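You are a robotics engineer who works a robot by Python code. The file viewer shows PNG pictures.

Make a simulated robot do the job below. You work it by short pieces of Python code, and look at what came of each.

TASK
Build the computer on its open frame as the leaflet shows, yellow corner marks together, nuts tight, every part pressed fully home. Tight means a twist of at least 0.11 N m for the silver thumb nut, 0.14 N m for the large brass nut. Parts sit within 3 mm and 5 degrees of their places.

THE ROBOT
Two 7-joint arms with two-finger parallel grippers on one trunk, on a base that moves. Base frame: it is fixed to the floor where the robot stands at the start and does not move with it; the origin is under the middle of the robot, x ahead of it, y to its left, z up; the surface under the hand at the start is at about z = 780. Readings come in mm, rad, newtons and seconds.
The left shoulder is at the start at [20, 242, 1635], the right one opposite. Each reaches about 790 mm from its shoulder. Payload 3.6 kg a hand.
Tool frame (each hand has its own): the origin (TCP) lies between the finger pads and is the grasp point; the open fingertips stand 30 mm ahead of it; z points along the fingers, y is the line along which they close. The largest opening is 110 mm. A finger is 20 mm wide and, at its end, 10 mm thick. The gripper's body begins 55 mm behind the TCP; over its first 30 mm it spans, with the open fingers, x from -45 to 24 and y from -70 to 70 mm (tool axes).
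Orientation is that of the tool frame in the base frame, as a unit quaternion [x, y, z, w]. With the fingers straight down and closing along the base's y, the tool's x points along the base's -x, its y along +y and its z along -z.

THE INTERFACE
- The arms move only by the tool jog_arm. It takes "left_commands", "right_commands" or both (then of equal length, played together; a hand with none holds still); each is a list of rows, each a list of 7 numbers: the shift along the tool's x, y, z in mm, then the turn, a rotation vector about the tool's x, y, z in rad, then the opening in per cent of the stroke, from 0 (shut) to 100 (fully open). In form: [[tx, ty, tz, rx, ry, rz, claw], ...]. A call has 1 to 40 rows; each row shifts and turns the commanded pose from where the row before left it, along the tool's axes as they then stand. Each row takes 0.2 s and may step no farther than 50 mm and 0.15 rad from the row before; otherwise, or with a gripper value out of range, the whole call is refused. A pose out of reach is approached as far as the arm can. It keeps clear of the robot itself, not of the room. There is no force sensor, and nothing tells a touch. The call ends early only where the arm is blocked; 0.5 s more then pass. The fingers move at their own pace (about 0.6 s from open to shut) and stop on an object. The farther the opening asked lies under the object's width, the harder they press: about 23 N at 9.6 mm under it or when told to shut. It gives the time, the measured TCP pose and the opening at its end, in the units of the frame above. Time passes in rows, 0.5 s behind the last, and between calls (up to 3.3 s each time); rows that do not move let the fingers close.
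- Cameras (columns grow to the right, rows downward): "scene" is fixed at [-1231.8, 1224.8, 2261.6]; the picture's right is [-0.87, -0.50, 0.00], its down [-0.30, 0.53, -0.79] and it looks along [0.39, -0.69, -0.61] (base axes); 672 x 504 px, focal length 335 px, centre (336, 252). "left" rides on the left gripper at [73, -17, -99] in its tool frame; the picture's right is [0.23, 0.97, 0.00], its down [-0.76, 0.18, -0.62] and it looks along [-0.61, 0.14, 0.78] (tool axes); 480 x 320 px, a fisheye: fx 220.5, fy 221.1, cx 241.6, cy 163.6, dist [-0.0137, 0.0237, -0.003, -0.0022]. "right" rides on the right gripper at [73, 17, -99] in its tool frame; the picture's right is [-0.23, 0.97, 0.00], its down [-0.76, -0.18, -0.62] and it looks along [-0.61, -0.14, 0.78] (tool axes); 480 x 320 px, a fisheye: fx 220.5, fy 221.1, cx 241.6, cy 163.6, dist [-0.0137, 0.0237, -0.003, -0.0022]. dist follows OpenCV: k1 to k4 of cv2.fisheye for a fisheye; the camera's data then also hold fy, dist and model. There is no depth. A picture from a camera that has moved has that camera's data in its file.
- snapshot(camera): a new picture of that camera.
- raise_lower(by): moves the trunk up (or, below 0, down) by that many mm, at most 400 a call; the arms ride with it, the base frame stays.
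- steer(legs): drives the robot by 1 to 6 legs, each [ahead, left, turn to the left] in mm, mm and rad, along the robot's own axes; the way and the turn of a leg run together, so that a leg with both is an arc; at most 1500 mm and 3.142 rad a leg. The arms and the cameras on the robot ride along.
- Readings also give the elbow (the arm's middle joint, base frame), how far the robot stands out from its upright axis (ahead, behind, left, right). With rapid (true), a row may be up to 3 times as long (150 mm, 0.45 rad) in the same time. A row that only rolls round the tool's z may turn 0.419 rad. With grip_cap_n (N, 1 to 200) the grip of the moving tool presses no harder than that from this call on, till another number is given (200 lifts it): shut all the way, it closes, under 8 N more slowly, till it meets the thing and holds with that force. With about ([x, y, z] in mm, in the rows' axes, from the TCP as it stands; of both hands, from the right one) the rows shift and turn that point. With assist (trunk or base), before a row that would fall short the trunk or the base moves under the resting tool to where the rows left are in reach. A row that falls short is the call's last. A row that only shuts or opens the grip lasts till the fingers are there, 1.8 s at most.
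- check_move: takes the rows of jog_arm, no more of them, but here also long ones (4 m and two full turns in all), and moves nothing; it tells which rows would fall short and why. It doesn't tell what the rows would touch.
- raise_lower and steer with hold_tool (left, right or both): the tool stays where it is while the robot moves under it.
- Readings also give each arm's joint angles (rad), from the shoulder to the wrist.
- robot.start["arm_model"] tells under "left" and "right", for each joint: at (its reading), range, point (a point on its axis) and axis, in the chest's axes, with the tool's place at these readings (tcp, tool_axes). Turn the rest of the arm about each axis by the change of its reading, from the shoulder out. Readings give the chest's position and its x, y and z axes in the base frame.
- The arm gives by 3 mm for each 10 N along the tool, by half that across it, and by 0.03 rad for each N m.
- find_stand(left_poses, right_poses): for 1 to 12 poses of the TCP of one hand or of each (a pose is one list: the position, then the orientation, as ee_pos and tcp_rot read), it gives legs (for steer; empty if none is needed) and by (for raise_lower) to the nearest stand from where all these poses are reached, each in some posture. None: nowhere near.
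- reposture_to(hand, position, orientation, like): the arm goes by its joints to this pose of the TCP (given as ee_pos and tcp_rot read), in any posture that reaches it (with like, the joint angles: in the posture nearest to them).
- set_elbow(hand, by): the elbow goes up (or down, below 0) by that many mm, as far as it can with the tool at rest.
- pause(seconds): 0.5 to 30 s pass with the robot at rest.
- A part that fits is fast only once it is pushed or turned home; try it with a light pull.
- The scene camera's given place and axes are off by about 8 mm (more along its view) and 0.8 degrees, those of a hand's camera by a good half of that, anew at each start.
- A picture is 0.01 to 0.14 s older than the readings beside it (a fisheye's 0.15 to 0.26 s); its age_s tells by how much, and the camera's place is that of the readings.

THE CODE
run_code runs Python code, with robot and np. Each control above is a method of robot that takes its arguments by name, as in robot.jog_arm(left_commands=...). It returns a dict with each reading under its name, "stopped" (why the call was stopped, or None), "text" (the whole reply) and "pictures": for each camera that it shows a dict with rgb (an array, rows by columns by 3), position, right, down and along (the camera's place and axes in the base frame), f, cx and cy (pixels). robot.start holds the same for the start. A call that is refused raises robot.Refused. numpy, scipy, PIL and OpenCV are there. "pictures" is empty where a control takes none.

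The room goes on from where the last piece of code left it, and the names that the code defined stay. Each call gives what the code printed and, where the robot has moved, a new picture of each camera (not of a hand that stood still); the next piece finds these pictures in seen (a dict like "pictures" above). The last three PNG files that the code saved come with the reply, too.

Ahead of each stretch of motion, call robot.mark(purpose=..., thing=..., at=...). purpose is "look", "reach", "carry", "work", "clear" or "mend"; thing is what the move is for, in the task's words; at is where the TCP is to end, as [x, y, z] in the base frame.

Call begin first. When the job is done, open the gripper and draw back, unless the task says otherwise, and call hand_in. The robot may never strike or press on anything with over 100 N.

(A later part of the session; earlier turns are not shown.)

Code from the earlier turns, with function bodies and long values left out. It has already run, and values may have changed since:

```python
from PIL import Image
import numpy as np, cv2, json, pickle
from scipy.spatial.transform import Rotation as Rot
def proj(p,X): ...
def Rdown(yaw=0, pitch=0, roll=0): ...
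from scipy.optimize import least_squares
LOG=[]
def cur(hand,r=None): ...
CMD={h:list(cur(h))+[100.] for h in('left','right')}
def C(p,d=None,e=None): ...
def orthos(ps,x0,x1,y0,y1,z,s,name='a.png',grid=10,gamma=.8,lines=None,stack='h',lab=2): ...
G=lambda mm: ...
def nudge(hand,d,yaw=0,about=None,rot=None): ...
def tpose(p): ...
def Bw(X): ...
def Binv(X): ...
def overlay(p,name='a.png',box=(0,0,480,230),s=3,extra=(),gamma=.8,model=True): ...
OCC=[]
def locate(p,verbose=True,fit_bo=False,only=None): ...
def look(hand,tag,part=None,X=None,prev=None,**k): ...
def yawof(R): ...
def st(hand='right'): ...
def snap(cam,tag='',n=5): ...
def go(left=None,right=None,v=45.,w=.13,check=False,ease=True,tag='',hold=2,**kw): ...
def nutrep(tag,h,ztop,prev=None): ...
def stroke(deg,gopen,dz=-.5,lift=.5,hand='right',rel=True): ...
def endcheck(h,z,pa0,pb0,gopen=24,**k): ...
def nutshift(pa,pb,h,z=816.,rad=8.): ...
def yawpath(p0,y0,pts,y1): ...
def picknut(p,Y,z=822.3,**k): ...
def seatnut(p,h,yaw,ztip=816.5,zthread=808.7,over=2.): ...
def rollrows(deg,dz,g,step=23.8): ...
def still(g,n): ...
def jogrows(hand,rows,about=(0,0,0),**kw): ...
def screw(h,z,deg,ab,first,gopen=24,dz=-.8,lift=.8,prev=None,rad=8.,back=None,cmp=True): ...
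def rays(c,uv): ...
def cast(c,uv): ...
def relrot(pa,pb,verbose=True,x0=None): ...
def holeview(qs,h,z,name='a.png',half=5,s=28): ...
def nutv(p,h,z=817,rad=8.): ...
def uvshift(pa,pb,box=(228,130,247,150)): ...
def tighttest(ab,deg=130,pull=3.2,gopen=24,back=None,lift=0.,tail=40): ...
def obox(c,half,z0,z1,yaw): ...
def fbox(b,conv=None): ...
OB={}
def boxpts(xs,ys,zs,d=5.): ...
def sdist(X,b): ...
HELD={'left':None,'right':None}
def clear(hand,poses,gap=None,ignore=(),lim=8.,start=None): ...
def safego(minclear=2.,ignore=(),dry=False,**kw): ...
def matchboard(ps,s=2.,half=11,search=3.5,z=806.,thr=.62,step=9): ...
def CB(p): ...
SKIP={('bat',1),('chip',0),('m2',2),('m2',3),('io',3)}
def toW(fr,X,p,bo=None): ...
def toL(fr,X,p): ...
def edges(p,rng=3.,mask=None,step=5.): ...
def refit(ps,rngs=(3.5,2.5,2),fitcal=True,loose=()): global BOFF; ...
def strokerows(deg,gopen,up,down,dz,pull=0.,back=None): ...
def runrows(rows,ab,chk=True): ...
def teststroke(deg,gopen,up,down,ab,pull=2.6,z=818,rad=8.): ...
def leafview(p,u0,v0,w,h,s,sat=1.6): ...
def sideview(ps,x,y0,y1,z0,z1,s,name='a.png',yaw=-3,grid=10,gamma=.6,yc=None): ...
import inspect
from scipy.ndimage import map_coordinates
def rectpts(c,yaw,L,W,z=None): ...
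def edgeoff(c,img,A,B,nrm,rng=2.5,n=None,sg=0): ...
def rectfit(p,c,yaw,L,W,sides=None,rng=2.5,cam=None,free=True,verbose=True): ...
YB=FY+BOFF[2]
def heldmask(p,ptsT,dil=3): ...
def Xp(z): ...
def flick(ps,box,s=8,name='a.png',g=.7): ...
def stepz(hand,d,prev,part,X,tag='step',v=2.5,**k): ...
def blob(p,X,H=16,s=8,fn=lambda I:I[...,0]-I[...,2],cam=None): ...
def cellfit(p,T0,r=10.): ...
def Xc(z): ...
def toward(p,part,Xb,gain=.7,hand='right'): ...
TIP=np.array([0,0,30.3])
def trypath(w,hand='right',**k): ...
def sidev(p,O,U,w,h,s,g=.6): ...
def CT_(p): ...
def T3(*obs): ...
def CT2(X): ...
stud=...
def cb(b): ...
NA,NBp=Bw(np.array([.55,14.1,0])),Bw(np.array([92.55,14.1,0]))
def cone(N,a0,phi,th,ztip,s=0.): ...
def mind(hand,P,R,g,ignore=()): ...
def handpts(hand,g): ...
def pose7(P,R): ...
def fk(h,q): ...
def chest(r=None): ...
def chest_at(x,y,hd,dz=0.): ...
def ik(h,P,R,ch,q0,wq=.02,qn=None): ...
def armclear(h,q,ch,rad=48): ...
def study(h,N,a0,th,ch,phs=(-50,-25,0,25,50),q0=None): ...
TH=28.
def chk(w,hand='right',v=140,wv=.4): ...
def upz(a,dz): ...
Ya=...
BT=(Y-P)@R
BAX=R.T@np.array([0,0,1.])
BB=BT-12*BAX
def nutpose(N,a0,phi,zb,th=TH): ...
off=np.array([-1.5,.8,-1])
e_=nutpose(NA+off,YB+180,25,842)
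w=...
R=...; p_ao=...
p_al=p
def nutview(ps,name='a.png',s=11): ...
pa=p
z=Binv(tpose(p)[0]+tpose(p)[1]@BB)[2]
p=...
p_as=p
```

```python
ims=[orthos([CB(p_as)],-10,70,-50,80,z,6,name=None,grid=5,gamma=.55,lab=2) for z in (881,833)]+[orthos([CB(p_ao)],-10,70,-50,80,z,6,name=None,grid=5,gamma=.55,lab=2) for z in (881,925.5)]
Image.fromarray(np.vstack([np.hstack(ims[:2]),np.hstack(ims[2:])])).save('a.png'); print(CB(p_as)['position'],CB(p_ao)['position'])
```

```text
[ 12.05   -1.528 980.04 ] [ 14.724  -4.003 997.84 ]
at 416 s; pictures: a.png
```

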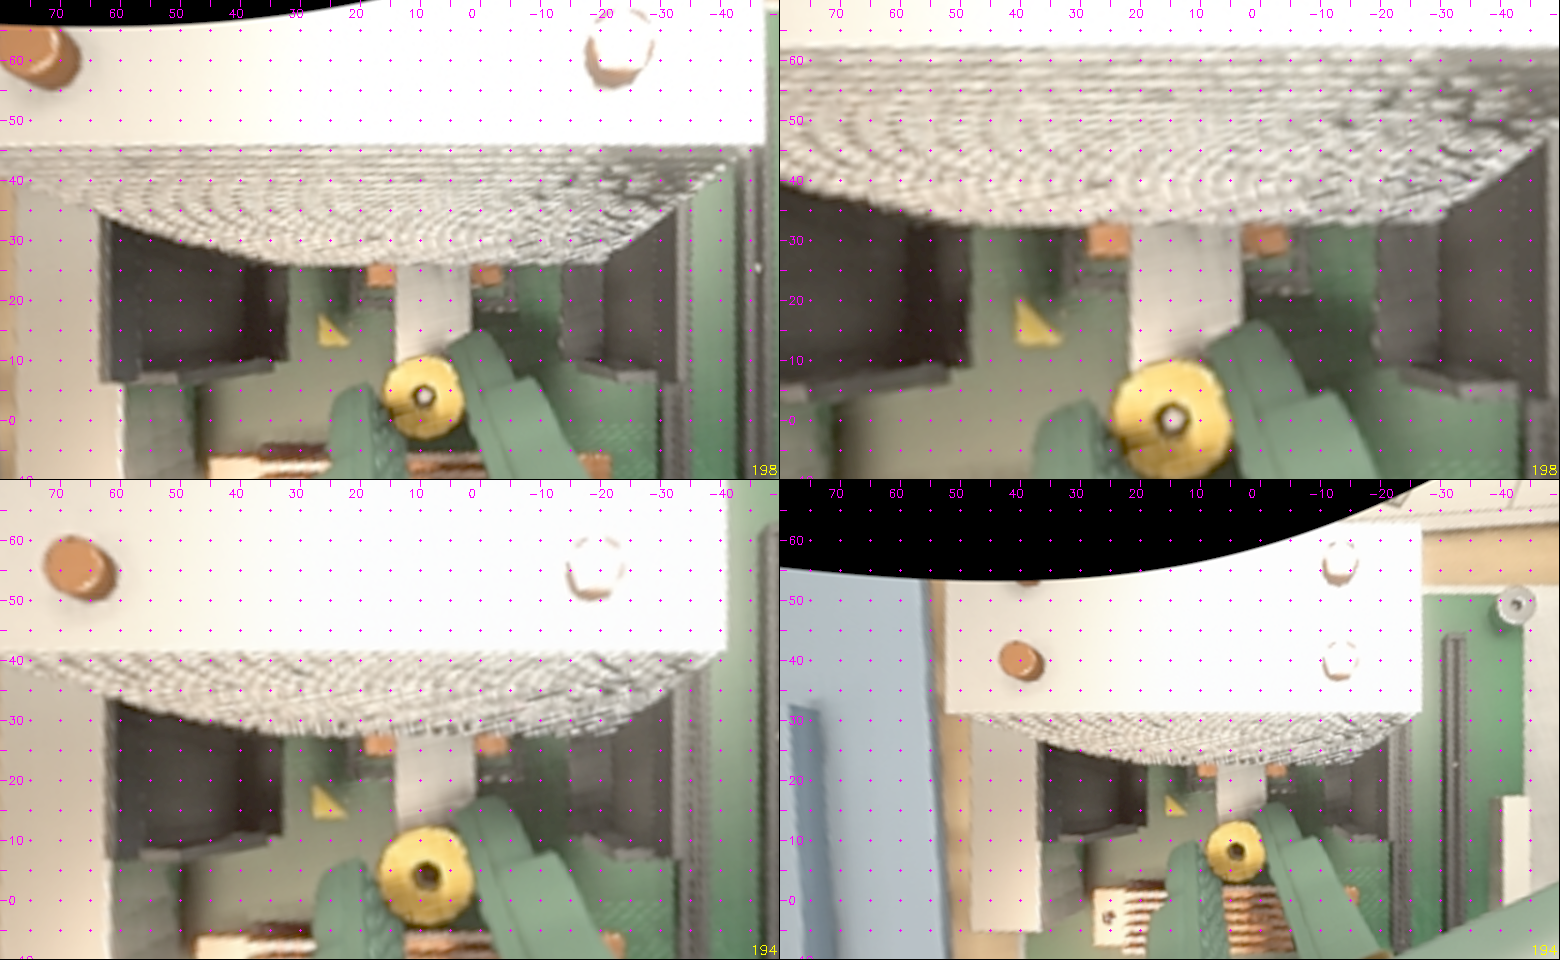

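```python
OB['fins']=fbox([31,63,-27,54,845,925.8],Bw); OB['railL']=fbox([6,63,48,62.5,830,882],Bw); OB['railR']=fbox([6,63,-33.5,-19.5,830,882],Bw)
def turnrows(deg,dz,g,step=8.4):
    """deg>0: counter-clockwise from above about the nut's axis; dz up"""
    k=int(np.ceil(abs(deg)/step)); w=np.array([.5]+[1.]*max(k-1,1)+[.5]); w/=w.sum()
    return [[*map(float,BAX*dz*t),*map(float,BAX*np.radians(deg*t)),float(g)] for t in w]
def shiftrow(o,l,z,g):
    O=np.cross([0,1,0],BAX); O*=-np.sign(O[0]); return [*map(float,O*o+np.array([0,l,0])+BAX*z),0,0,0,float(g)]
P,R,_=CMD['right']; print('out dir',R@np.array(shiftrow(1,0,0,0)[:3]),R@BAX)
robot.mark(purpose='work',thing='brass nut',at=[float(x) for x in cur('right')[0]])
runrows(turnrows(-55,0,0)+still(0,1),BT); st()
p=look('right','brassA t1',prev=p_as); P,R=tpose(p); print(Binv(P+R@BB),CMD['right'][0]-P); pa=p
runrows([shiftrow(0,0,2,G(24))]+still(G(24),1)+turnrows(30,0,G(24))+still(G(24),2),BT); st()
p=look('right','brassA sq',prev=pa); P,R=tpose(p); print(Binv(P+R@BB),CMD['right'][0]-P,yawof(R)); p_q=p
nutview([p_as,pa,p],s=9)
```

```text
out dir [-0.948 -0.318 -0.002] [-0.002 -0.     1.   ]
right [565.4 317.1 858.8] yaw 143.6 c-m [-3.1  3.1 -4.8] [ 0.38 -0.09  0.04] gap 17.8 q7 0.382 bow -0.1523 None
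loc 199 n 236 med 0.09 e [0.04 0.04 0.58] [ 0.18 -0.06  0.25] sd [0.17 0.1  0.36]
[  0.482  14.508 825.251] [-2.778  2.369 -5.04 ]
right [563.8 313.1 858.8] yaw 173.1 c-m [-4.1  0.4 -2.8] [-0.01 -0.18  0.4 ] gap 23.9 q7 -0.222 bow -0.1535 None
loc 200 n 164 med 0.13 e [-0.04  0.22 -0.21] [ 0.12  0.1  -0.  ] sd [0.22 0.13 0.23]
[  0.544  15.923 824.572] [-3.195  1.014 -2.442] 173.11982254216343
at 420 s; pictures: scene, right, a.png
```

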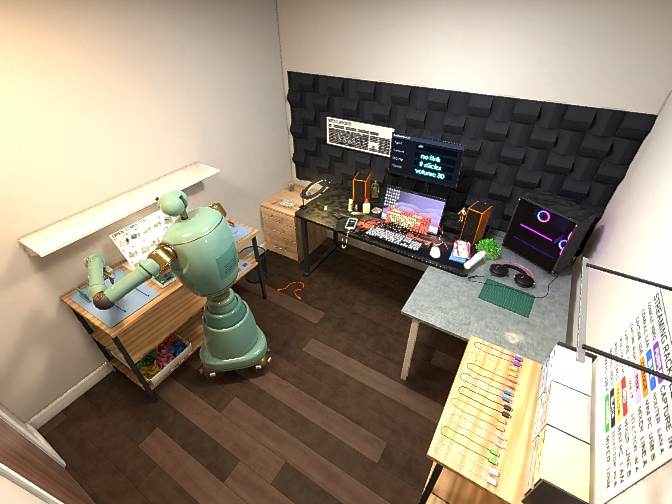

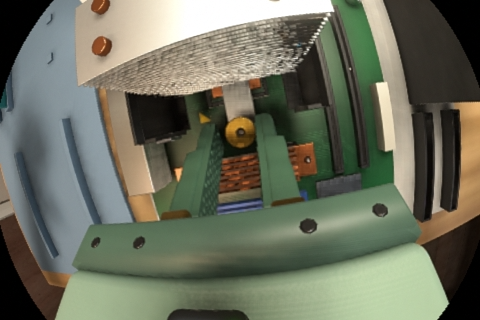

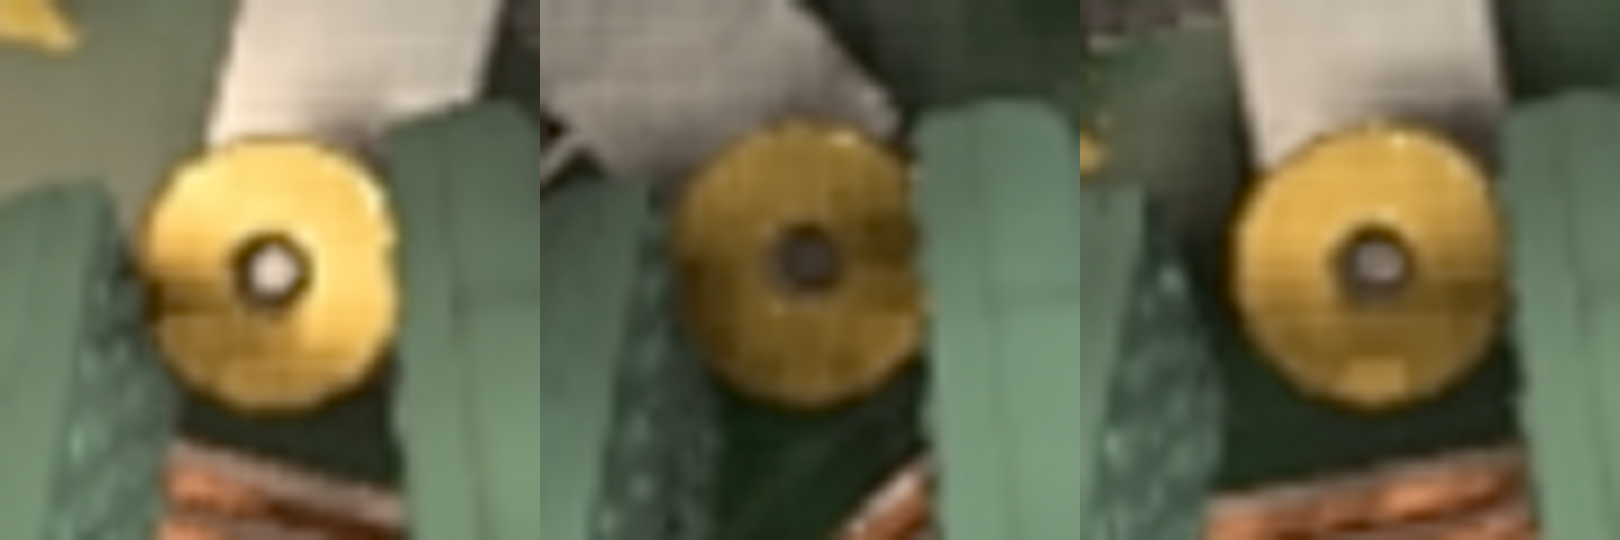

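```python
def nutfit(p,xs,z0=836.,verbose=True):
    c=CB(p); X=np.array([xs,14.1,z0]); I=p['rgb'].astype(float); f=(I[...,0]-I[...,2])/(I.sum(2)+30)*300; img=np.stack([f]*3,-1); r=10.
    for it in range(3):
        A=[];b=[];w=[]
        for t in np.radians(np.arange(0,360,5)):
            n=np.array([np.cos(t),np.sin(t),0]); tv=np.array([-n[1],n[0],0]); o=edgeoff(c,img,X+n*r-tv*.1,X+n*r+tv*.1,n,1.5,n=1,sg=-1)[0]
            if o[2]>25: A.append([n[0],n[1],1]); b.append(o[1])
        x=least_squares(lambda x:np.array(A)@x-b,np.zeros(3),loss='soft_l1',f_scale=.1).x; X=X+[x[0],x[1],0]; r+=x[2]
    cz=c['position'][2]; z=cz-(cz-z0)*10/r
    if verbose: print('nutfit',p['id'],X[:2].round(2),'r %.3f -> top z %.1f'%(r,z),'n',len(b),'cam',c['position'].round())
    return z
for q in (p_as,pa,p_q): nutfit(q,.5)
def spinrows(n,o0,l0,olo,ohi,e,dz,g,oend=0.):
    """o,l: the hand's offset from the nut's axis (outward, tool y); returns to (oend,0)"""
    pts=[]; mid=(olo+ohi)/2; amp=(ohi-olo)/2
    cyc=[(-1,-1),(-.35,-1),(.45,-1),(1,-.8),(1,.2),(1,1),(.35,1),(-.45,1),(-1,.8),(-1,-.2)]
    seq=[(mid+amp*a,e*b) for a,b in cyc]*n
    pts=[((o0+olo)/2,0.),(olo,0.)]+seq[:-1]+[(olo,0.),((olo+oend)/2,0.),(oend,0.)]
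    rows=[]; prev=(o0,l0)
    for k,q in enumerate(pts): rows.append(shiftrow(q[0]-prev[0],q[1]-prev[1],dz*n/len(pts),g)); prev=q
    return rows
def handoff(p,N):
    P,R=tpose(p); t=P+R@TIP; d=t-np.array([N[0],N[1],t[2]]); o=R@np.array(shiftrow(1,0,0,0)[:3]); return d@o,d@R[:,1],t[2]
o0,l0,zt=handoff(p_q,NA); print(o0,l0,zt)
rows=spinrows(3,o0,l0,-8,5.,4.,-.3,G(24))+still(G(24),2); print(len(rows))
runrows(rows,(0,0,0)); st()
p=look('right','brassA spin',prev=p_q); print(handoff(p,NA)); nutfit(p,.5); nutview([p_q,p]); p_q2=p
```

```text
nutfit 198 [-0.11 14.11] r 10.639 -> top z 844.7 n 72 cam [ 12.  -2. 980.]
nutfit 199 [ 0.95 14.7 ] r 10.619 -> top z 844.3 n 72 cam [ -5.  -4. 979.]
nutfit 200 [ 0.55 14.67] r 10.818 -> top z 846.7 n 72 cam [  6.  -3. 978.]
-0.3160423881794771 -1.7982569042301795 831.5661387241475
36
right [562.7 309.4 856.7] yaw 173.6 c-m [-3.5  2.4 -1.6] [ 0.11 -0.08 -0.05] gap 23.8 q7 -0.23 bow -0.1528 None
loc 201 n 172 med 0.12 e [-0.18  0.04 -0.15] [ 0.08  0.06 -0.03] sd [0.19 0.13 0.15]
(np.float64(0.33579717772072515), np.float64(1.065238569879719), np.float64(830.1850263961088))
nutfit 201 [ 0.35 14.37] r 10.797 -> top z 846.4 n 72 cam [  5.  -6. 977.]
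at 427 s; pictures: scene, a.png
```

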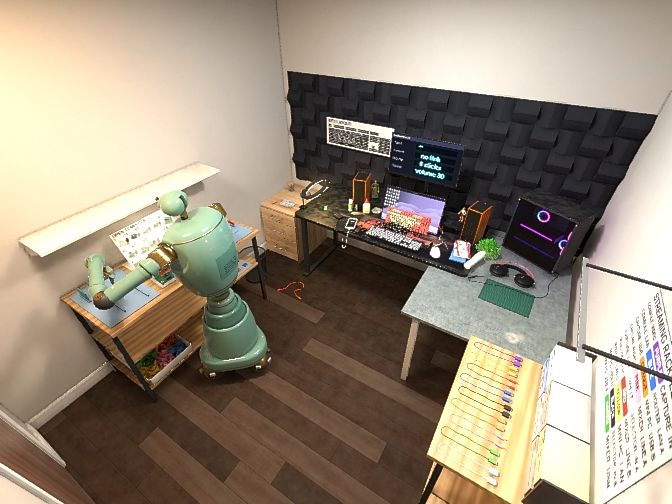

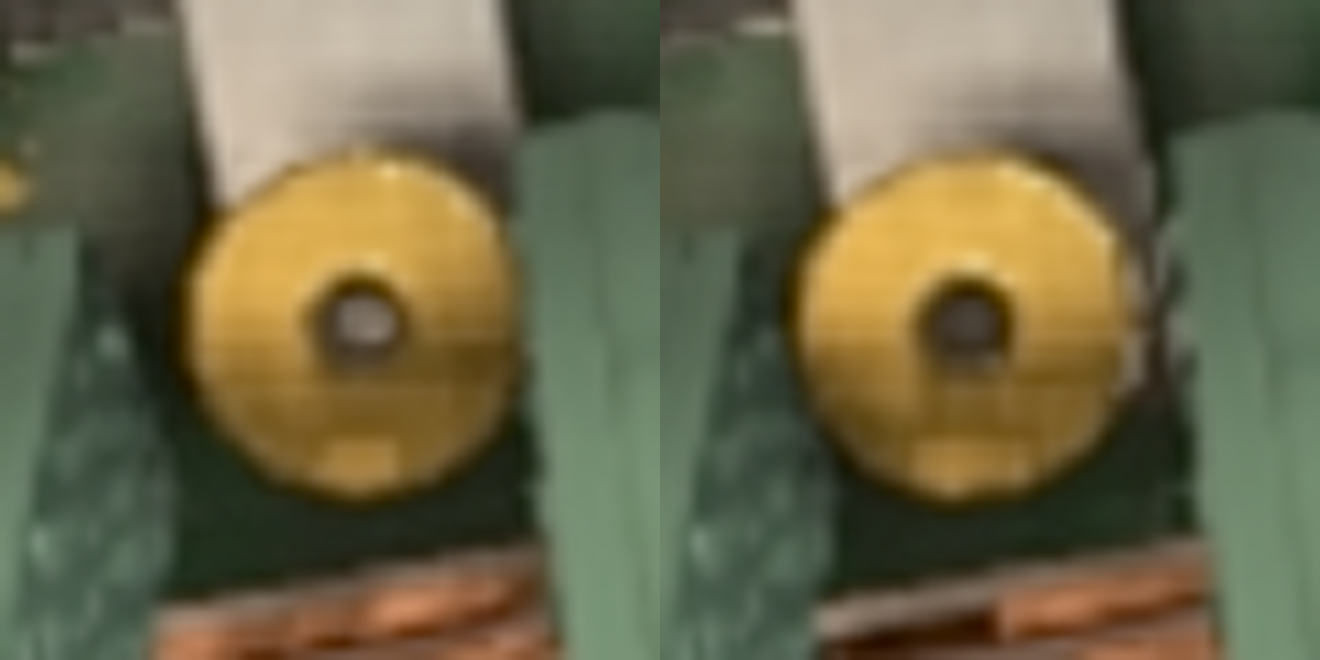

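```python
def radial(p,X,cam=None,r=10.,ch=(1,.2,-.6)):
    c=cam or CB(p); X=np.array(X,float); f=(p['rgb'].astype(float)/255)**2.2@np.array(ch); img=np.stack([f*255]*3,-1); ts=np.radians(np.arange(0,360,2.))
    for it in range(3):
        d=np.arange(-1.6,1.61,.08); n=np.c_[np.cos(ts),np.sin(ts),0*ts]; W=X+n[:,None]*(r+d)[None,:,None]; uv=proj(c,W)
        pr=map_coordinates(f,[uv[...,1],uv[...,0]],order=3); fi=pr[:,:4].mean(1); fo=pr[:,-4:].mean(1)
        off=((pr-fo[:,None])/(fi-fo+1e-6)[:,None]).sum(1)*.08-1.64; ok=(fi-fo>.35*np.median(fi-fo))&(np.abs(off)<.9)
        A=np.c_[n[:,:2],np.ones(len(ts))]; x=least_squares(lambda x:A[ok]@x-off[ok],np.zeros(3),loss='soft_l1',f_scale=.1).x; X=X+[x[0],x[1],0]; r+=x[2]; res=off-A@x
    return ts,res,ok,X,r
def spec(p,X,cam=None,ns=range(6,33),r=10.):
    ts,res,ok,X,r=radial(p,X,cam,r); res=np.clip(res,-.3,.3); z=[(res[ok]*np.exp(1j*n*ts[ok])).mean()*2 for n in ns]; return np.array(z),X,r
for q in (LOG[191],LOG[192],p_as,pa,p_q,p_q2):
    z,X,r=spec(q,(*Ya[:2],799.8) if q['id']<194 else (.5,14.2,838),cam=C(q) if q['id']<194 else None); k=np.argsort(-np.abs(z))[:4]
    print(q['id'],X.round(2),round(r,3),[(int(i+6),round(abs(z[i]),3),round(np.degrees(np.angle(z[i]))/(i+6),1)) for i in k])
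```

```text
191 [ 483.88 -319.37  799.8 ] 10.038 [(6, np.float64(0.078), np.float64(-5.0)), (11, np.float64(0.06), np.float64(-1.1)), (9, np.float64(0.06), np.float64(16.5)), (18, np.float64(0.043), np.float64(4.7))]
192 [ 483.67 -319.77  799.8 ] 9.918 [(14, np.float64(0.071), np.float64(-2.8)), (20, np.float64(0.03), np.float64(-1.4)), (10, np.float64(0.027), np.float64(12.0)), (7, np.float64(0.024), np.float64(15.1))]
198 [  0.24  14.15 838.  ] 9.227 [(12, np.float64(0.078), np.float64(-6.3)), (14, np.float64(0.057), np.float64(2.9)), (13, np.float64(0.051), np.float64(-10.6)), (6, np.float64(0.041), np.float64(5.9))]
199 [  1.03  14.22 838.  ] 9.635 [(10, np.float64(0.091), np.float64(16.4)), (7, np.float64(0.068), np.float64(15.4)), (16, np.float64(0.066), np.float64(4.9)), (6, np.float64(0.063), np.float64(21.2))]
200 [  0.7   14.06 838.  ] 9.472 [(6, np.float64(0.075), np.float64(16.0)), (10, np.float64(0.07), np.float64(17.0)), (9, np.float64(0.063), np.float64(16.6)), (14, np.float64(0.042), np.float64(-10.4))]
201 [  0.57  13.8  838.  ] 9.408 [(8, np.float64(0.091), np.float64(-20.3)), (10, np.float64(0.072), np.float64(6.1)), (14, np.float64(0.059), np.float64(6.3)), (17, np.float64(0.056), np.float64(-2.6))]
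at 427 s; pictures: none, as the robot has not moved
```

```python
rows=spinrows(9,0,0,-8,5.,4.6,-.15,G(24))+still(G(24),2); print(len(rows))
runrows(rows,(0,0,0)); st()
p=look('right','brassA spin2',prev=p_q2); print(handoff(p,NA)); nutfit(p,.5); print(radial(p,(.5,14.2,838))[3:]); nutview([p_q,p_q2,p],s=9); p_q3=p
```

```text
96
right [561.5 308.9 856.7] yaw 173.6 c-m [-2.3  2.9 -3. ] [ 0.11 -0.08 -0.05] gap 24.0 q7 -0.229 bow -0.1526 None
loc 202 n 183 med 0.11 e [0.44 0.27 0.07] [ 0.09  0.03 -0.13] sd [0.18 0.13 0.16]
(np.float64(0.4077513780885706), np.float64(1.062004102242518), np.float64(830.6672226282165))
nutfit 202 [ 0.56 14.11] r 10.728 -> top z 845.6 n 72 cam [  5.  -6. 977.]
(array([  0.626,  13.582, 838.   ]), np.float64(9.330718029483263))
at 447 s; pictures: scene, a.png
```

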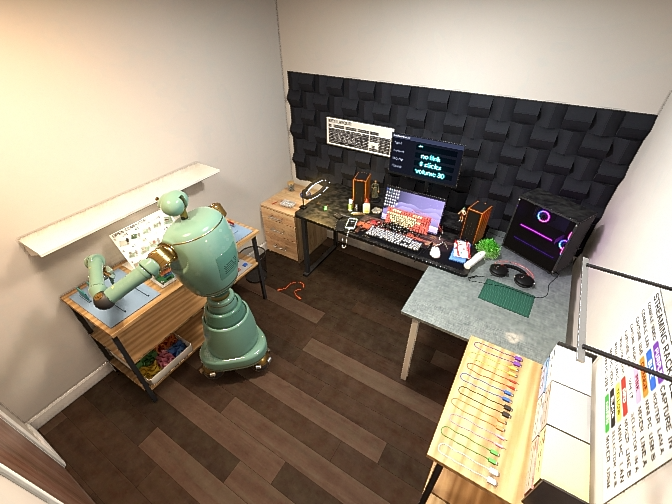

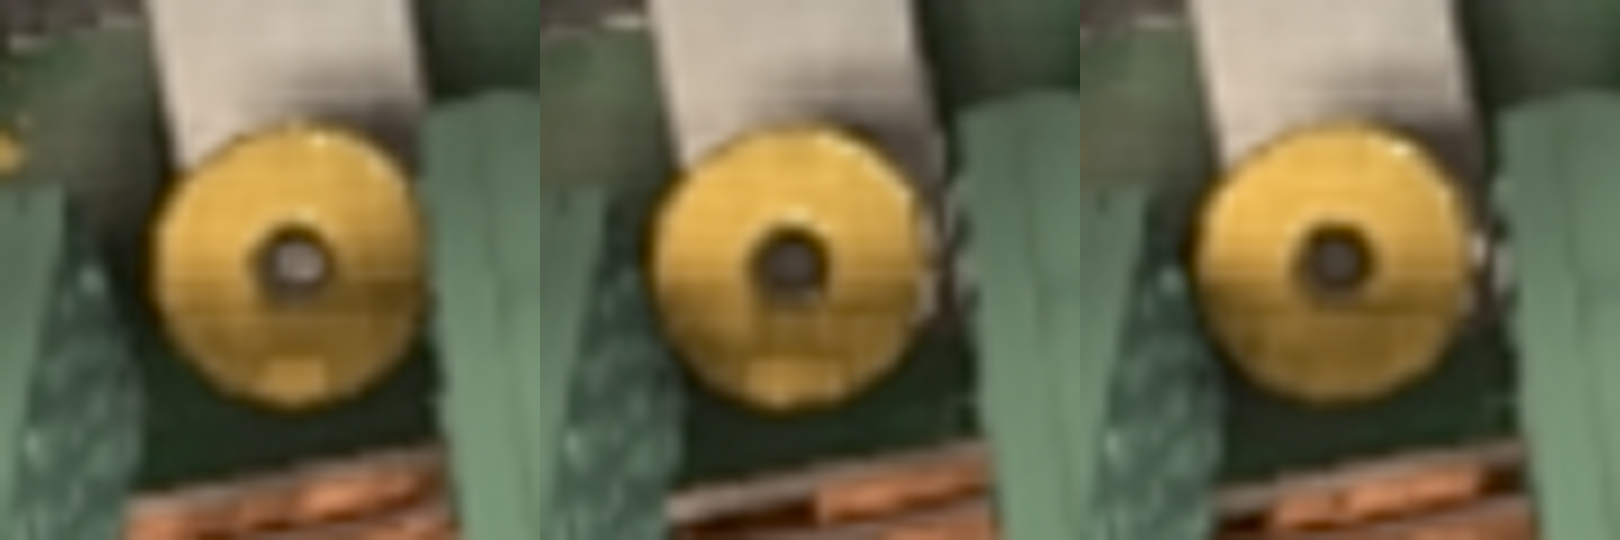

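```python
def diam(p,X,arcs=((-35,35),(145,215))):
    c=CB(p); out=[]
    for ch in((1,0,0),(1,0,-1),(1,-1,0)):
        f=p['rgb'].astype(float)@np.array(ch,float); rs=[]
        for a0,a1 in arcs:
            ts=np.radians(np.arange(a0,a1+.1,2.5)); n=np.c_[np.cos(ts),np.sin(ts),0*ts]; d=np.arange(8,12.5,.02)
            uv=proj(c,np.array(X,float)+n[:,None]*d[None,:,None]); pr=map_coordinates(f,[uv[...,1],uv[...,0]],order=3).mean(0)
            g=-np.gradient(pr); g=np.clip(g-.5*g.max(),0,None); rs.append((g*d).sum()/g.sum())
        out.append(sum(rs))
    cz=c['position'][2]; return np.round(out,2),round(cz,1)
for q in(p_q,p_q2,p_q3): print(q['id'],diam(q,(.55,14.1,838)))
```

```text
200 (array([19.  , 19.35, 19.33]), np.float64(978.2))
201 (array([19.09, 19.3 , 19.35]), np.float64(976.8))
202 (array([18.79, 19.15, 19.22]), np.float64(977.3))
at 447 s; pictures: none, as the robot has not moved
```

```python
def tstroke(p,N,back,deg,pull=2.6,g=24,pre=(0,0,0),xs=.5):
    rows=([shiftrow(*pre,G(g))] if np.abs(pre).max()>0 else [])+(turnrows(back,0,G(g)) if back else [])+still(0,3)
    runrows(rows,BT); p0=look('right','tt0',prev=p,verbose=False); P,R=tpose(p0); y0=yawof(CMD['right'][1])-yawof(R); h0=handoff(p0,N); c0=CMD['right'][0][2]-P[2]
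    f=turnrows(-deg,0,0)
    for i in range(1,4):
        for j in range(3): f[i][j]+=float(BAX[j]*pull/3)
    runrows(f+still(0,1),BT); p1=look('right','tt1',prev=p0,verbose=False); P,R=tpose(p1); h1=handoff(p1,N)
    print('before',np.round(h0,2),'after',np.round(h1,2),'rose %.2f'%(h1[2]-h0[2]),'c-true z %.1f %.1f'%(c0,CMD['right'][0][2]-P[2]),'yaw lag %.2f -> %.2f'%(y0,(yawof(CMD['right'][1])-yawof(R)+180)%360-180),'gap',p0['gap'],p1['gap']); st()
    nutview([p0,p1]); return p0,p1
t0,t1=tstroke(p_q3,NA,29,58,pre=(0,-.5,-1.3))
```

```text
before [  0.05   0.33 829.51] after [ -0.01  -0.33 830.74] rose 1.23 c-true z -3.9 -2.6 yaw lag 0.39 -> -0.74 gap 18.2 17.8
right [565.  317.5 856.2] yaw 144.3 c-m [-3.3  1.3 -1.2] [-0.45 -0.29  0.08] gap 17.8 q7 0.342 bow -0.1536 None
at 451 s; pictures: scene, right, a.png
```

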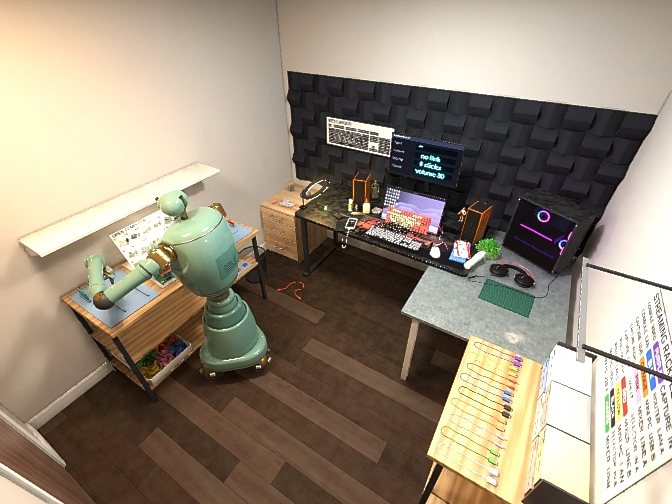

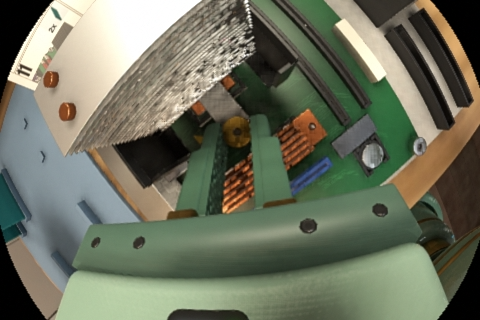

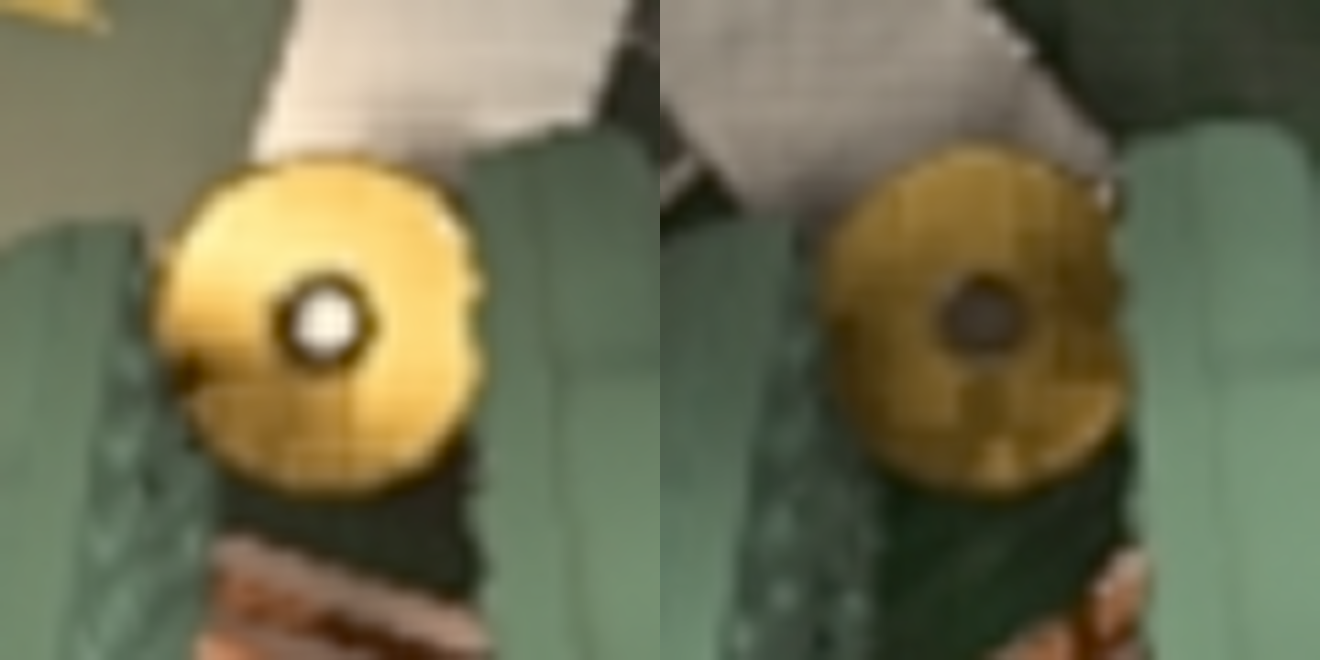

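```python
for q in (p_as,pa,t0,t1):
    P,R=tpose(q); print(q['id'],'e',q['e'][:3].round(2),np.degrees(q['e'][3:]).round(2),'cmd-true rot',np.degrees(Rot.from_matrix(q['cmd'][1]@R.T).as_rotvec()).round(2),'cmd-read rot',np.degrees(Rot.from_matrix(q['cmd'][1]@q['Rt'].T).as_rotvec()).round(2),'c-t',(q['cmd'][0]-P).round(1),yawof(q['cmd'][1]),yawof(R))
ims=[orthos([CB(q)],-16,17,-2,31,836,13,name=None,grid=5,gamma=.6) for q in (p_as,t0,pa,t1)]
Image.fromarray(np.hstack(ims)).save('a.png')
overlay(t1,'b.png',box=(40,0,460,230),s=3)
```

```text
198 e [ 0.51  0.13 -0.64] [ 0.19 -0.03  0.03] cmd-true rot [-0.21  0.18  0.05] cmd-read rot [-0.06  0.15  0.15] c-t [-2.6  2.9 -6.1] -161.44513457667335 -161.56773138654282
199 e [0.04 0.04 0.58] [ 0.18 -0.06  0.25] cmd-true rot [ 0.08 -0.03 -0.19] cmd-read rot [ 0.38 -0.09  0.04] c-t [-2.8  2.4 -5. ] 143.49630513889778 143.73580132679572
203 e [0.09 0.93 1.07] [0.17 0.08 0.01] cmd-true rot [-0.13 -0.11  0.31] cmd-read rot [ 0.07 -0.03  0.34] c-t [-3.1  2.  -3.9] -157.4407582046525 -157.83258438156855
204 e [0.78 0.39 0.87] [0.1  0.08 0.89] cmd-true rot [-0.49 -0.43 -0.82] cmd-read rot [-0.45 -0.29  0.08] c-t [-3.3  1.5 -2.6] 144.49716896578812 145.24149373694902
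at 451 s; pictures: a.png, b.png
```

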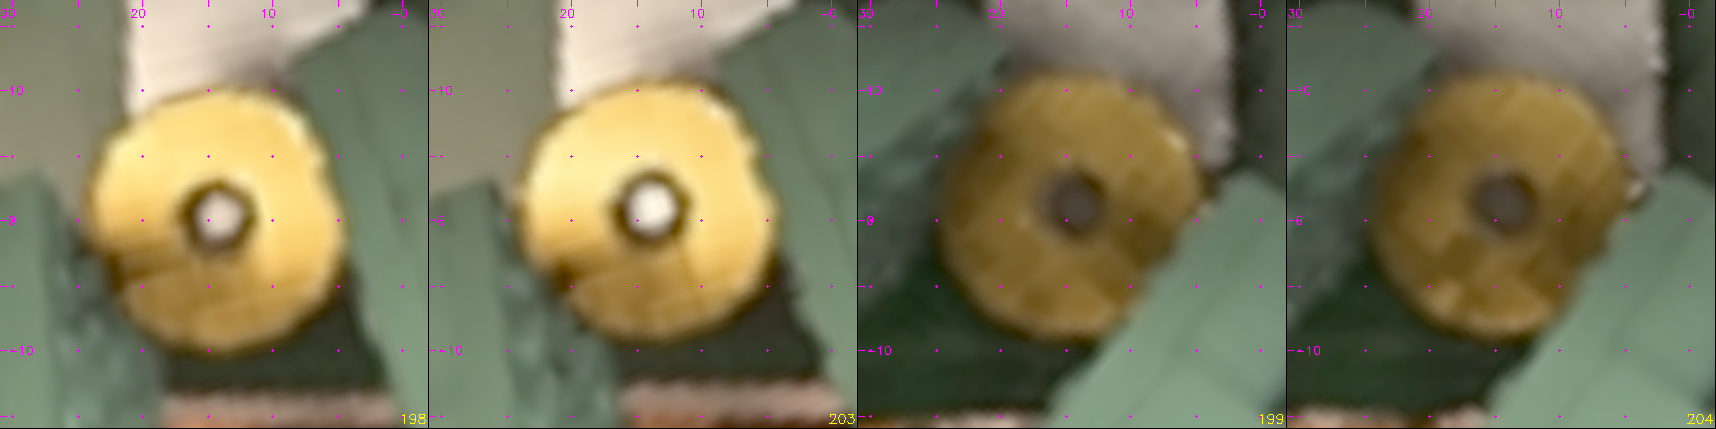

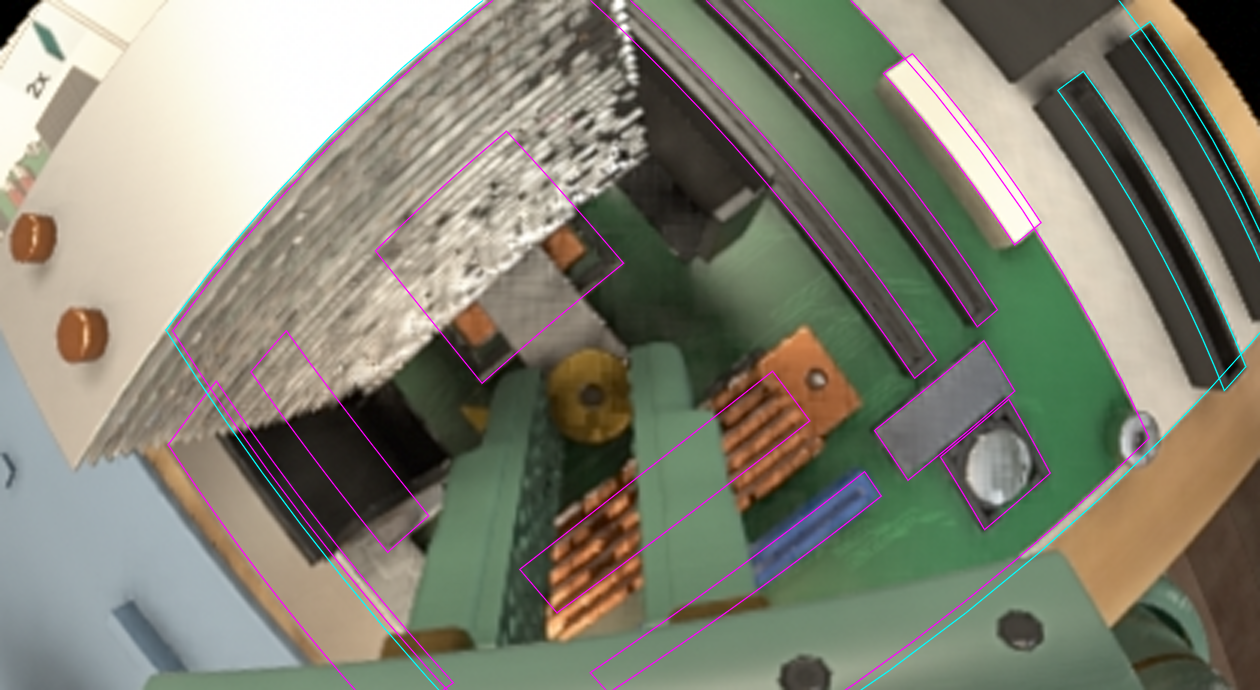

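```python
print([ (q['id'],q.get('age_s')) for q in (pa,t1,t0,p_as)])
rows_=[]
for i in (91,135,137,152,149):
    q=LOG[i]; X=np.array([775.,-158.5,0]); cpos=C(q)['position']; d=X-cpos; hd=np.hypot(*d[:2]); d[2]=0; d/=hd; U=np.array([d[1],-d[0],0])
    rows_.append(sidev(q,X-10*d-16*U+[0,0,815],U,32,36,11)); print(i,round(hd),round(cpos[2]-794))
Image.fromarray(np.hstack(rows_)).save('a.png')
rows_=[]
for i in (163,164,166,98,99):
    q=LOG[i]; X=np.array([484.,-320.,0]); cpos=C(q)['position']; d=X-cpos; hd=np.hypot(*d[:2]); d[2]=0; d/=hd; U=np.array([d[1],-d[0],0])
    rows_.append(sidev(q,X-10*d-16*U+[0,0,815],U,32,36,11)); print(i,round(hd),round(cpos[2]-794))
Image.fromarray(np.hstack(rows_)).save('b.png')
```

```text
[(199, 0.174), (204, 0.182), (203, 0.195), (198, 0.171)]
91 104 139
135 170 122
137 172 167
152 286 132
149 286 135
163 67 166
164 63 123
166 63 158
98 282 159
99 282 121
at 451 s; pictures: a.png, b.png
```

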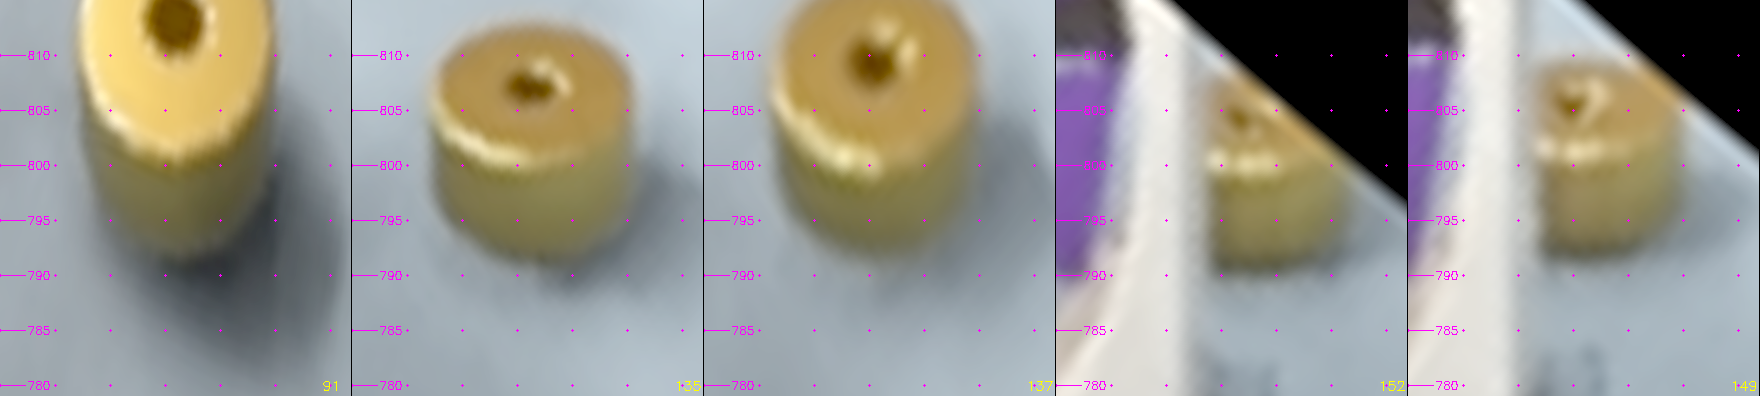

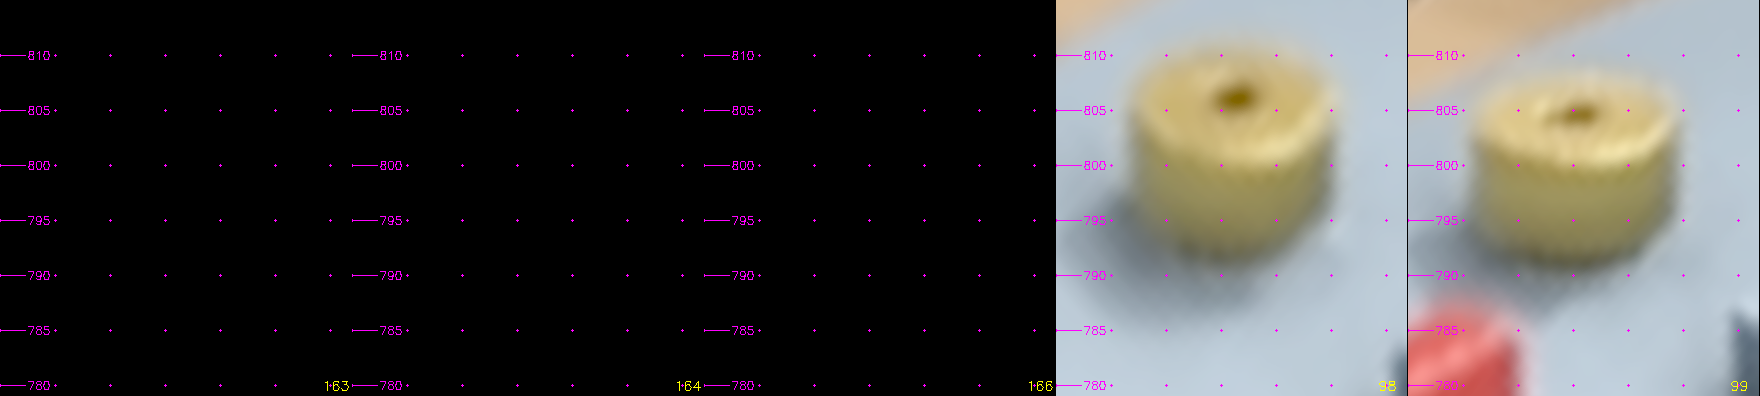

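```python
t2=look('right','tt settled',prev=t1); print(yawof(tpose(t2)[1]),handoff(t2,NA))
rows=[shiftrow(0,0,0,G(24))]*2+turnrows(29,-2.2,G(24))
rows+=spinrows(6,0,0,-8,5.,5.8,0,G(24))+still(G(24),2); print(len(rows))
runrows(rows,BT); st()
p=look('right','brassA spin3',prev=p_q3); print(handoff(p,NA)); nutfit(p,.5); print(radial(p,(.5,14.2,838))[3:]); nutview([p_q,p_q3,p],s=9); p_q4=p
for q in(p_q,p_q2,p_q3,p_q4): print(q['id'],diam(q,(.55,14.1,838)))
```

```text
loc 205 n 232 med 0.13 e [0.73 0.38 0.83] [0.1  0.07 0.89] sd [0.17 0.1  0.36]
145.24721949076644 (np.float64(0.025097708892825286), np.float64(-0.29790052479097934), np.float64(830.6985023119079))
73
right [561.8 310.  856.2] yaw 173.4 c-m [-2.6  2.3 -3.4] [-0.05  0.04  0.14] gap 23.9 q7 -0.229 bow -0.1529 None
loc 206 n 170 med 0.11 e [ 0.56  1.23 -0.98] [ 0.12  0.01 -0.1 ] sd [0.19 0.13 0.17]
(np.float64(0.7625140834991042), np.float64(-0.23415302457811288), np.float64(829.0722071280549))
nutfit 206 [ 0.49 14.21] r 10.677 -> top z 844.9 n 72 cam [  4.  -5. 976.]
(array([  0.579,  13.483, 838.   ]), np.float64(9.273461545797375))
200 (array([19.  , 19.35, 19.33]), np.float64(978.2))
201 (array([19.09, 19.3 , 19.35]), np.float64(976.8))
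202 (array([18.79, 19.15, 19.22]), np.float64(977.3))
206 (array([18.52, 19.04, 19.06]), np.float64(975.7))
at 467 s; pictures: scene, right, a.png
```

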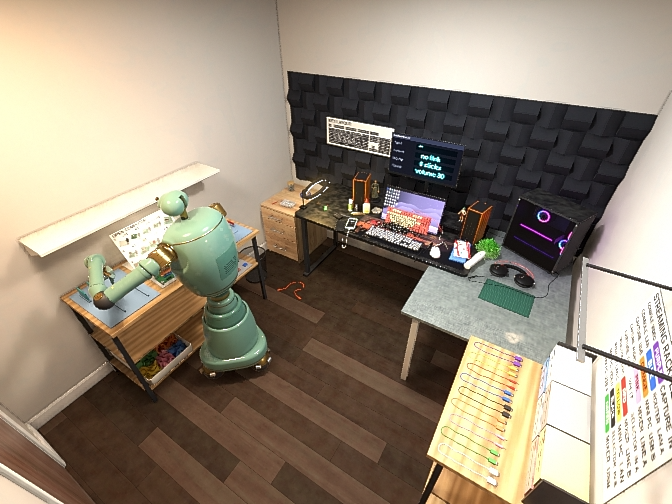

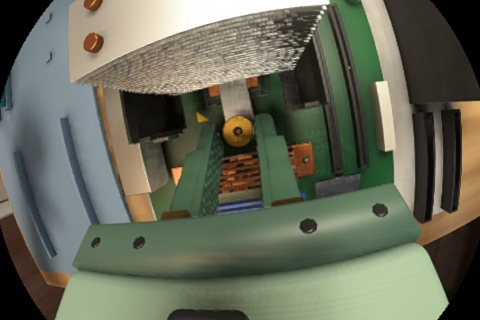

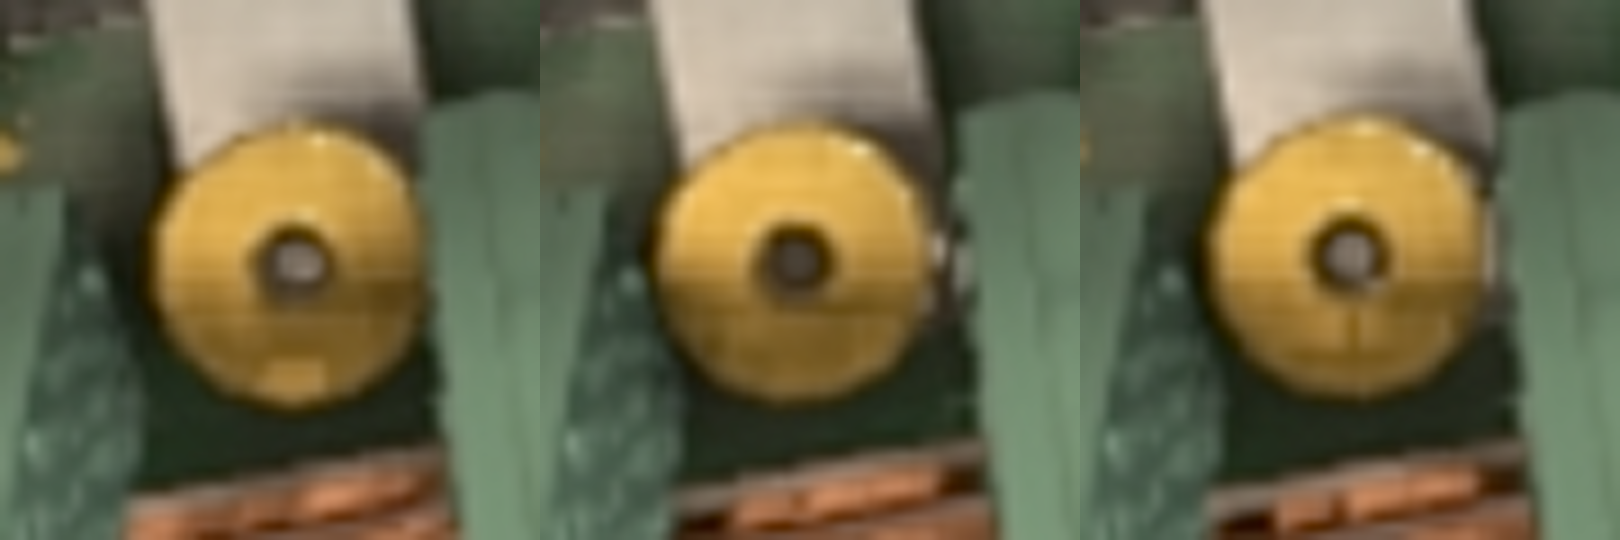

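```python
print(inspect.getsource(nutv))
for i in list(range(35,59))+list(range(62,81))+list(range(86,91))+list(range(94,98)):
    q=LOG[i]
    try: v=nutv(q,None,818,8.)
    except Exception as e: v=None
    P,R=tpose(q); print(i,q['tag'],'gap',q['gap'],'z %.1f'%P[2],'read %.1f'%q['tcp'][2],'cmd %.1f'%q['cmd'][0][2] if 'cmd' in q else '', 'yaw %.0f'%yawof(R),'v',None if v is None else round(float(v),2),'e' in q)
```

```text
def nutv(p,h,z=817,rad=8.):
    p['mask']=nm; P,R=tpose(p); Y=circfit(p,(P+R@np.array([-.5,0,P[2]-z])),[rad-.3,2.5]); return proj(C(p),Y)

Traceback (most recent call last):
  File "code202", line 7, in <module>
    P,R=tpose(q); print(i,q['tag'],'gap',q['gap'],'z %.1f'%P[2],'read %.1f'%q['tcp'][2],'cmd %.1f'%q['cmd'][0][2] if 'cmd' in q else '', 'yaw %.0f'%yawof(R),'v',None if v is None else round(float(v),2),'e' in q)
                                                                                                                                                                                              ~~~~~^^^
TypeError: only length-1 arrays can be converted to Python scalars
at 467 s; pictures: none, as the robot has not moved
```

```python
for i in list(range(35,59))+list(range(62,81))+list(range(86,91))+list(range(94,98)):
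    q=LOG[i]; P,R=tpose(q)
    try: v=nutv(q,None,float(np.clip(P[2]-24.5,816,823)),8.).round(2)
    except Exception as e: v=None
    print(i,q['tag'],'gap',q['gap'],'z %.1f'%P[2],'read %.1f'%q['tcp'][2],'cmd %.1f'%q['cmd'][0][2] if 'cmd' in q else '', 'yaw %.0f'%yawof(R),'v',v,'e' in q)
```

```text
35 n0 on gap 14.0 z 843.7 read 844.8  yaw -130 v [237.46 131.36] True
36 n0 on2 gap 14.0 z 841.0 read 842.8  yaw -130 v [237.9  138.13] True
37 n0 t1 gap 14.0 z 843.8 read 842.4  yaw 90 v [237.75 138.14] True
38 n0 t2 gap 14.0 z 839.1 read 841.2  yaw -45 v [237.9  137.73] True
39 n0 t3 gap 14.0 z 840.8 read 841.1  yaw -80 v [236.92 138.44] True
40 n0 rel gap 24.0 z 838.8 read 840.4  yaw -80 v [237.5  139.83] True
41 n0 rest gap 24.0 z 839.2 read 840.4  yaw -81 v [237.54 139.78] True
42 n0 back gap 24.0 z 840.1 read 841.4 cmd 837.0 yaw -120 v [237.09 139.04] True
43 grip gap 14.1 z 840.7 read 841.2 cmd 837.0 yaw -120 v [237.42 139.15] True
44 t0 gap 14.0 z 840.0 read 840.3 cmd 836.6 yaw 170 v [237.67 138.34] True
45 t1 gap 14.0 z 839.8 read 840.2 cmd 836.2 yaw 100 v [237.54 139.24] True
46 t2 gap 14.0 z 839.6 read 840.0 cmd 835.7 yaw 12 v [237.62 139.17] True
47 t3 gap 14.0 z 837.1 read 839.3 cmd 835.2 yaw -77 v [237.51 139.  ] True
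48 rel gap 24.3 z 837.7 read 837.7 cmd 835.2 yaw -76 v [237.34 141.48] True
49 grip gap 14.3 z 839.2 read 840.7 cmd 838.2 yaw -120 v [237.7  137.43] True
50 t0 gap 14.3 z 841.1 read 840.8 cmd 837.4 yaw 170 v [237.46 137.14] True
51 t1 gap 14.3 z 840.8 read 840.6 cmd 836.6 yaw 100 v [237.49 137.65] True
52 t2 gap 14.3 z 840.6 read 840.4 cmd 836.4 yaw 12 v [237.47 138.  ] True
53 t3 gap 14.3 z 839.2 read 840.0 cmd 836.2 yaw -76 v [237.26 137.48] True
54 rel gap 24.1 z 839.5 read 840.2 cmd 836.2 yaw -76 v [237.86 138.97] True
55 end gap 14.6 z 838.3 read 839.5 cmd 836.2 yaw -76 v [236.92 138.06] True
56 rel gap 23.8 z 838.9 read 839.2 cmd 836.2 yaw -76 v [237.1 136.9] True
57 end gap 14.0 z 836.8 read 837.2 cmd 835.8 yaw -76 v [237.21 138.12] True
58 rel gap 24.0 z 837.3 read 837.6 cmd 835.8 yaw -76 v [237.05 138.78] True
62 low gap 14.0 z 851.4 read 852.2 cmd 852.6 yaw -88 v [237.31 132.17] True
63 on gap 14.0 z 843.3 read 843.2 cmd 840.6 yaw -88 v [238.46 139.33] True
64 end gap 14.0 z 840.3 read 842.5 cmd 840.6 yaw -66 v [238.27 138.98] True
65 rel gap 24.0 z 840.9 read 840.6 cmd 840.6 yaw -66 v [237.46 140.37] True
66 end gap 14.9 z 843.0 read 841.7 cmd 840.6 yaw -55 v [238.13 138.84] True
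67 rel gap 24.0 z 841.7 read 840.7 cmd 840.6 yaw -55 v [237.53 138.36] True
68 end gap 14.1 z 840.7 read 840.4 cmd 839.9 yaw -55 v [238.06 138.96] True
69 rel gap 23.9 z 840.2 read 839.9 cmd 839.9 yaw -55 v [237.51 139.28] True
70 end gap 14.1 z 839.8 read 839.7 cmd 838.7 yaw -55 v [238.02 139.26] True
71 rel gap 23.8 z 838.5 read 837.8 cmd 838.7 yaw -55 v [237.82 140.71] True
72 end gap 14.9 z 839.9 read 838.9 cmd 838.7 yaw -54 v [238.1  139.32] True
73 rel gap 24.1 z 839.2 read 838.4 cmd 838.7 yaw -55 v [237.57 140.29] True
74 end gap 14.9 z 838.9 read 838.4 cmd 838.7 yaw -54 v [237.97 139.04] True
75 rel gap 24.1 z 838.8 read 839.0 cmd 838.7 yaw -55 v [237.28 139.15] True
76 tt0 gap 15.2 z 838.8 read 838.5 cmd 838.7 yaw 75 v [237.66 139.51] True
77 tt1 gap 15.2 z 840.9 read 841.1 cmd 841.9 yaw -54 v [237.87 137.63] False
78 n0 again gap 26.1 z 854.2 read 854.0 cmd 853.0 yaw 60 v [237.43 127.29] True
79 tt0 gap 14.2 z 838.1 read 838.2 cmd 837.4 yaw 60 v [238.41 141.95] True
80 tt1 gap 15.1 z 841.1 read 840.1 cmd 840.6 yaw -55 v [237.8  136.05] True
86 low gap 14.7 z 853.7 read 853.9 cmd 855.3 yaw -86 v [236.94 130.19] True
87 on gap 14.7 z 843.1 read 842.8 cmd 843.6 yaw -86 v [236.62 137.58] True
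88 regrip gap 15.0 z 840.8 read 840.2 cmd 842.5 yaw -86 v [237.42 137.74] False
89 tt0 gap 14.6 z 841.8 read 841.9 cmd 842.4 yaw -86 v [237.18 136.45] False
90 tt1 gap 14.4 z 844.3 read 844.1 cmd 845.0 yaw -54 v [237.73 133.12] False
94 low gap 15.1 z 852.4 read 852.0 cmd 852.8 yaw -90 v [237.17 137.28] True
95 on gap 14.4 z 842.4 read 842.4 cmd 840.6 yaw -90 v [237.27 138.11] True
96 tt0 gap 14.2 z 842.2 read 842.5 cmd 840.8 yaw -90 v [238.08 136.47] False
97 tt1 gap 14.2 z 845.3 read 844.3 cmd 843.8 yaw -60 v [237.68 132.91] True
at 467 s; pictures: none, as the robot has not moved
```

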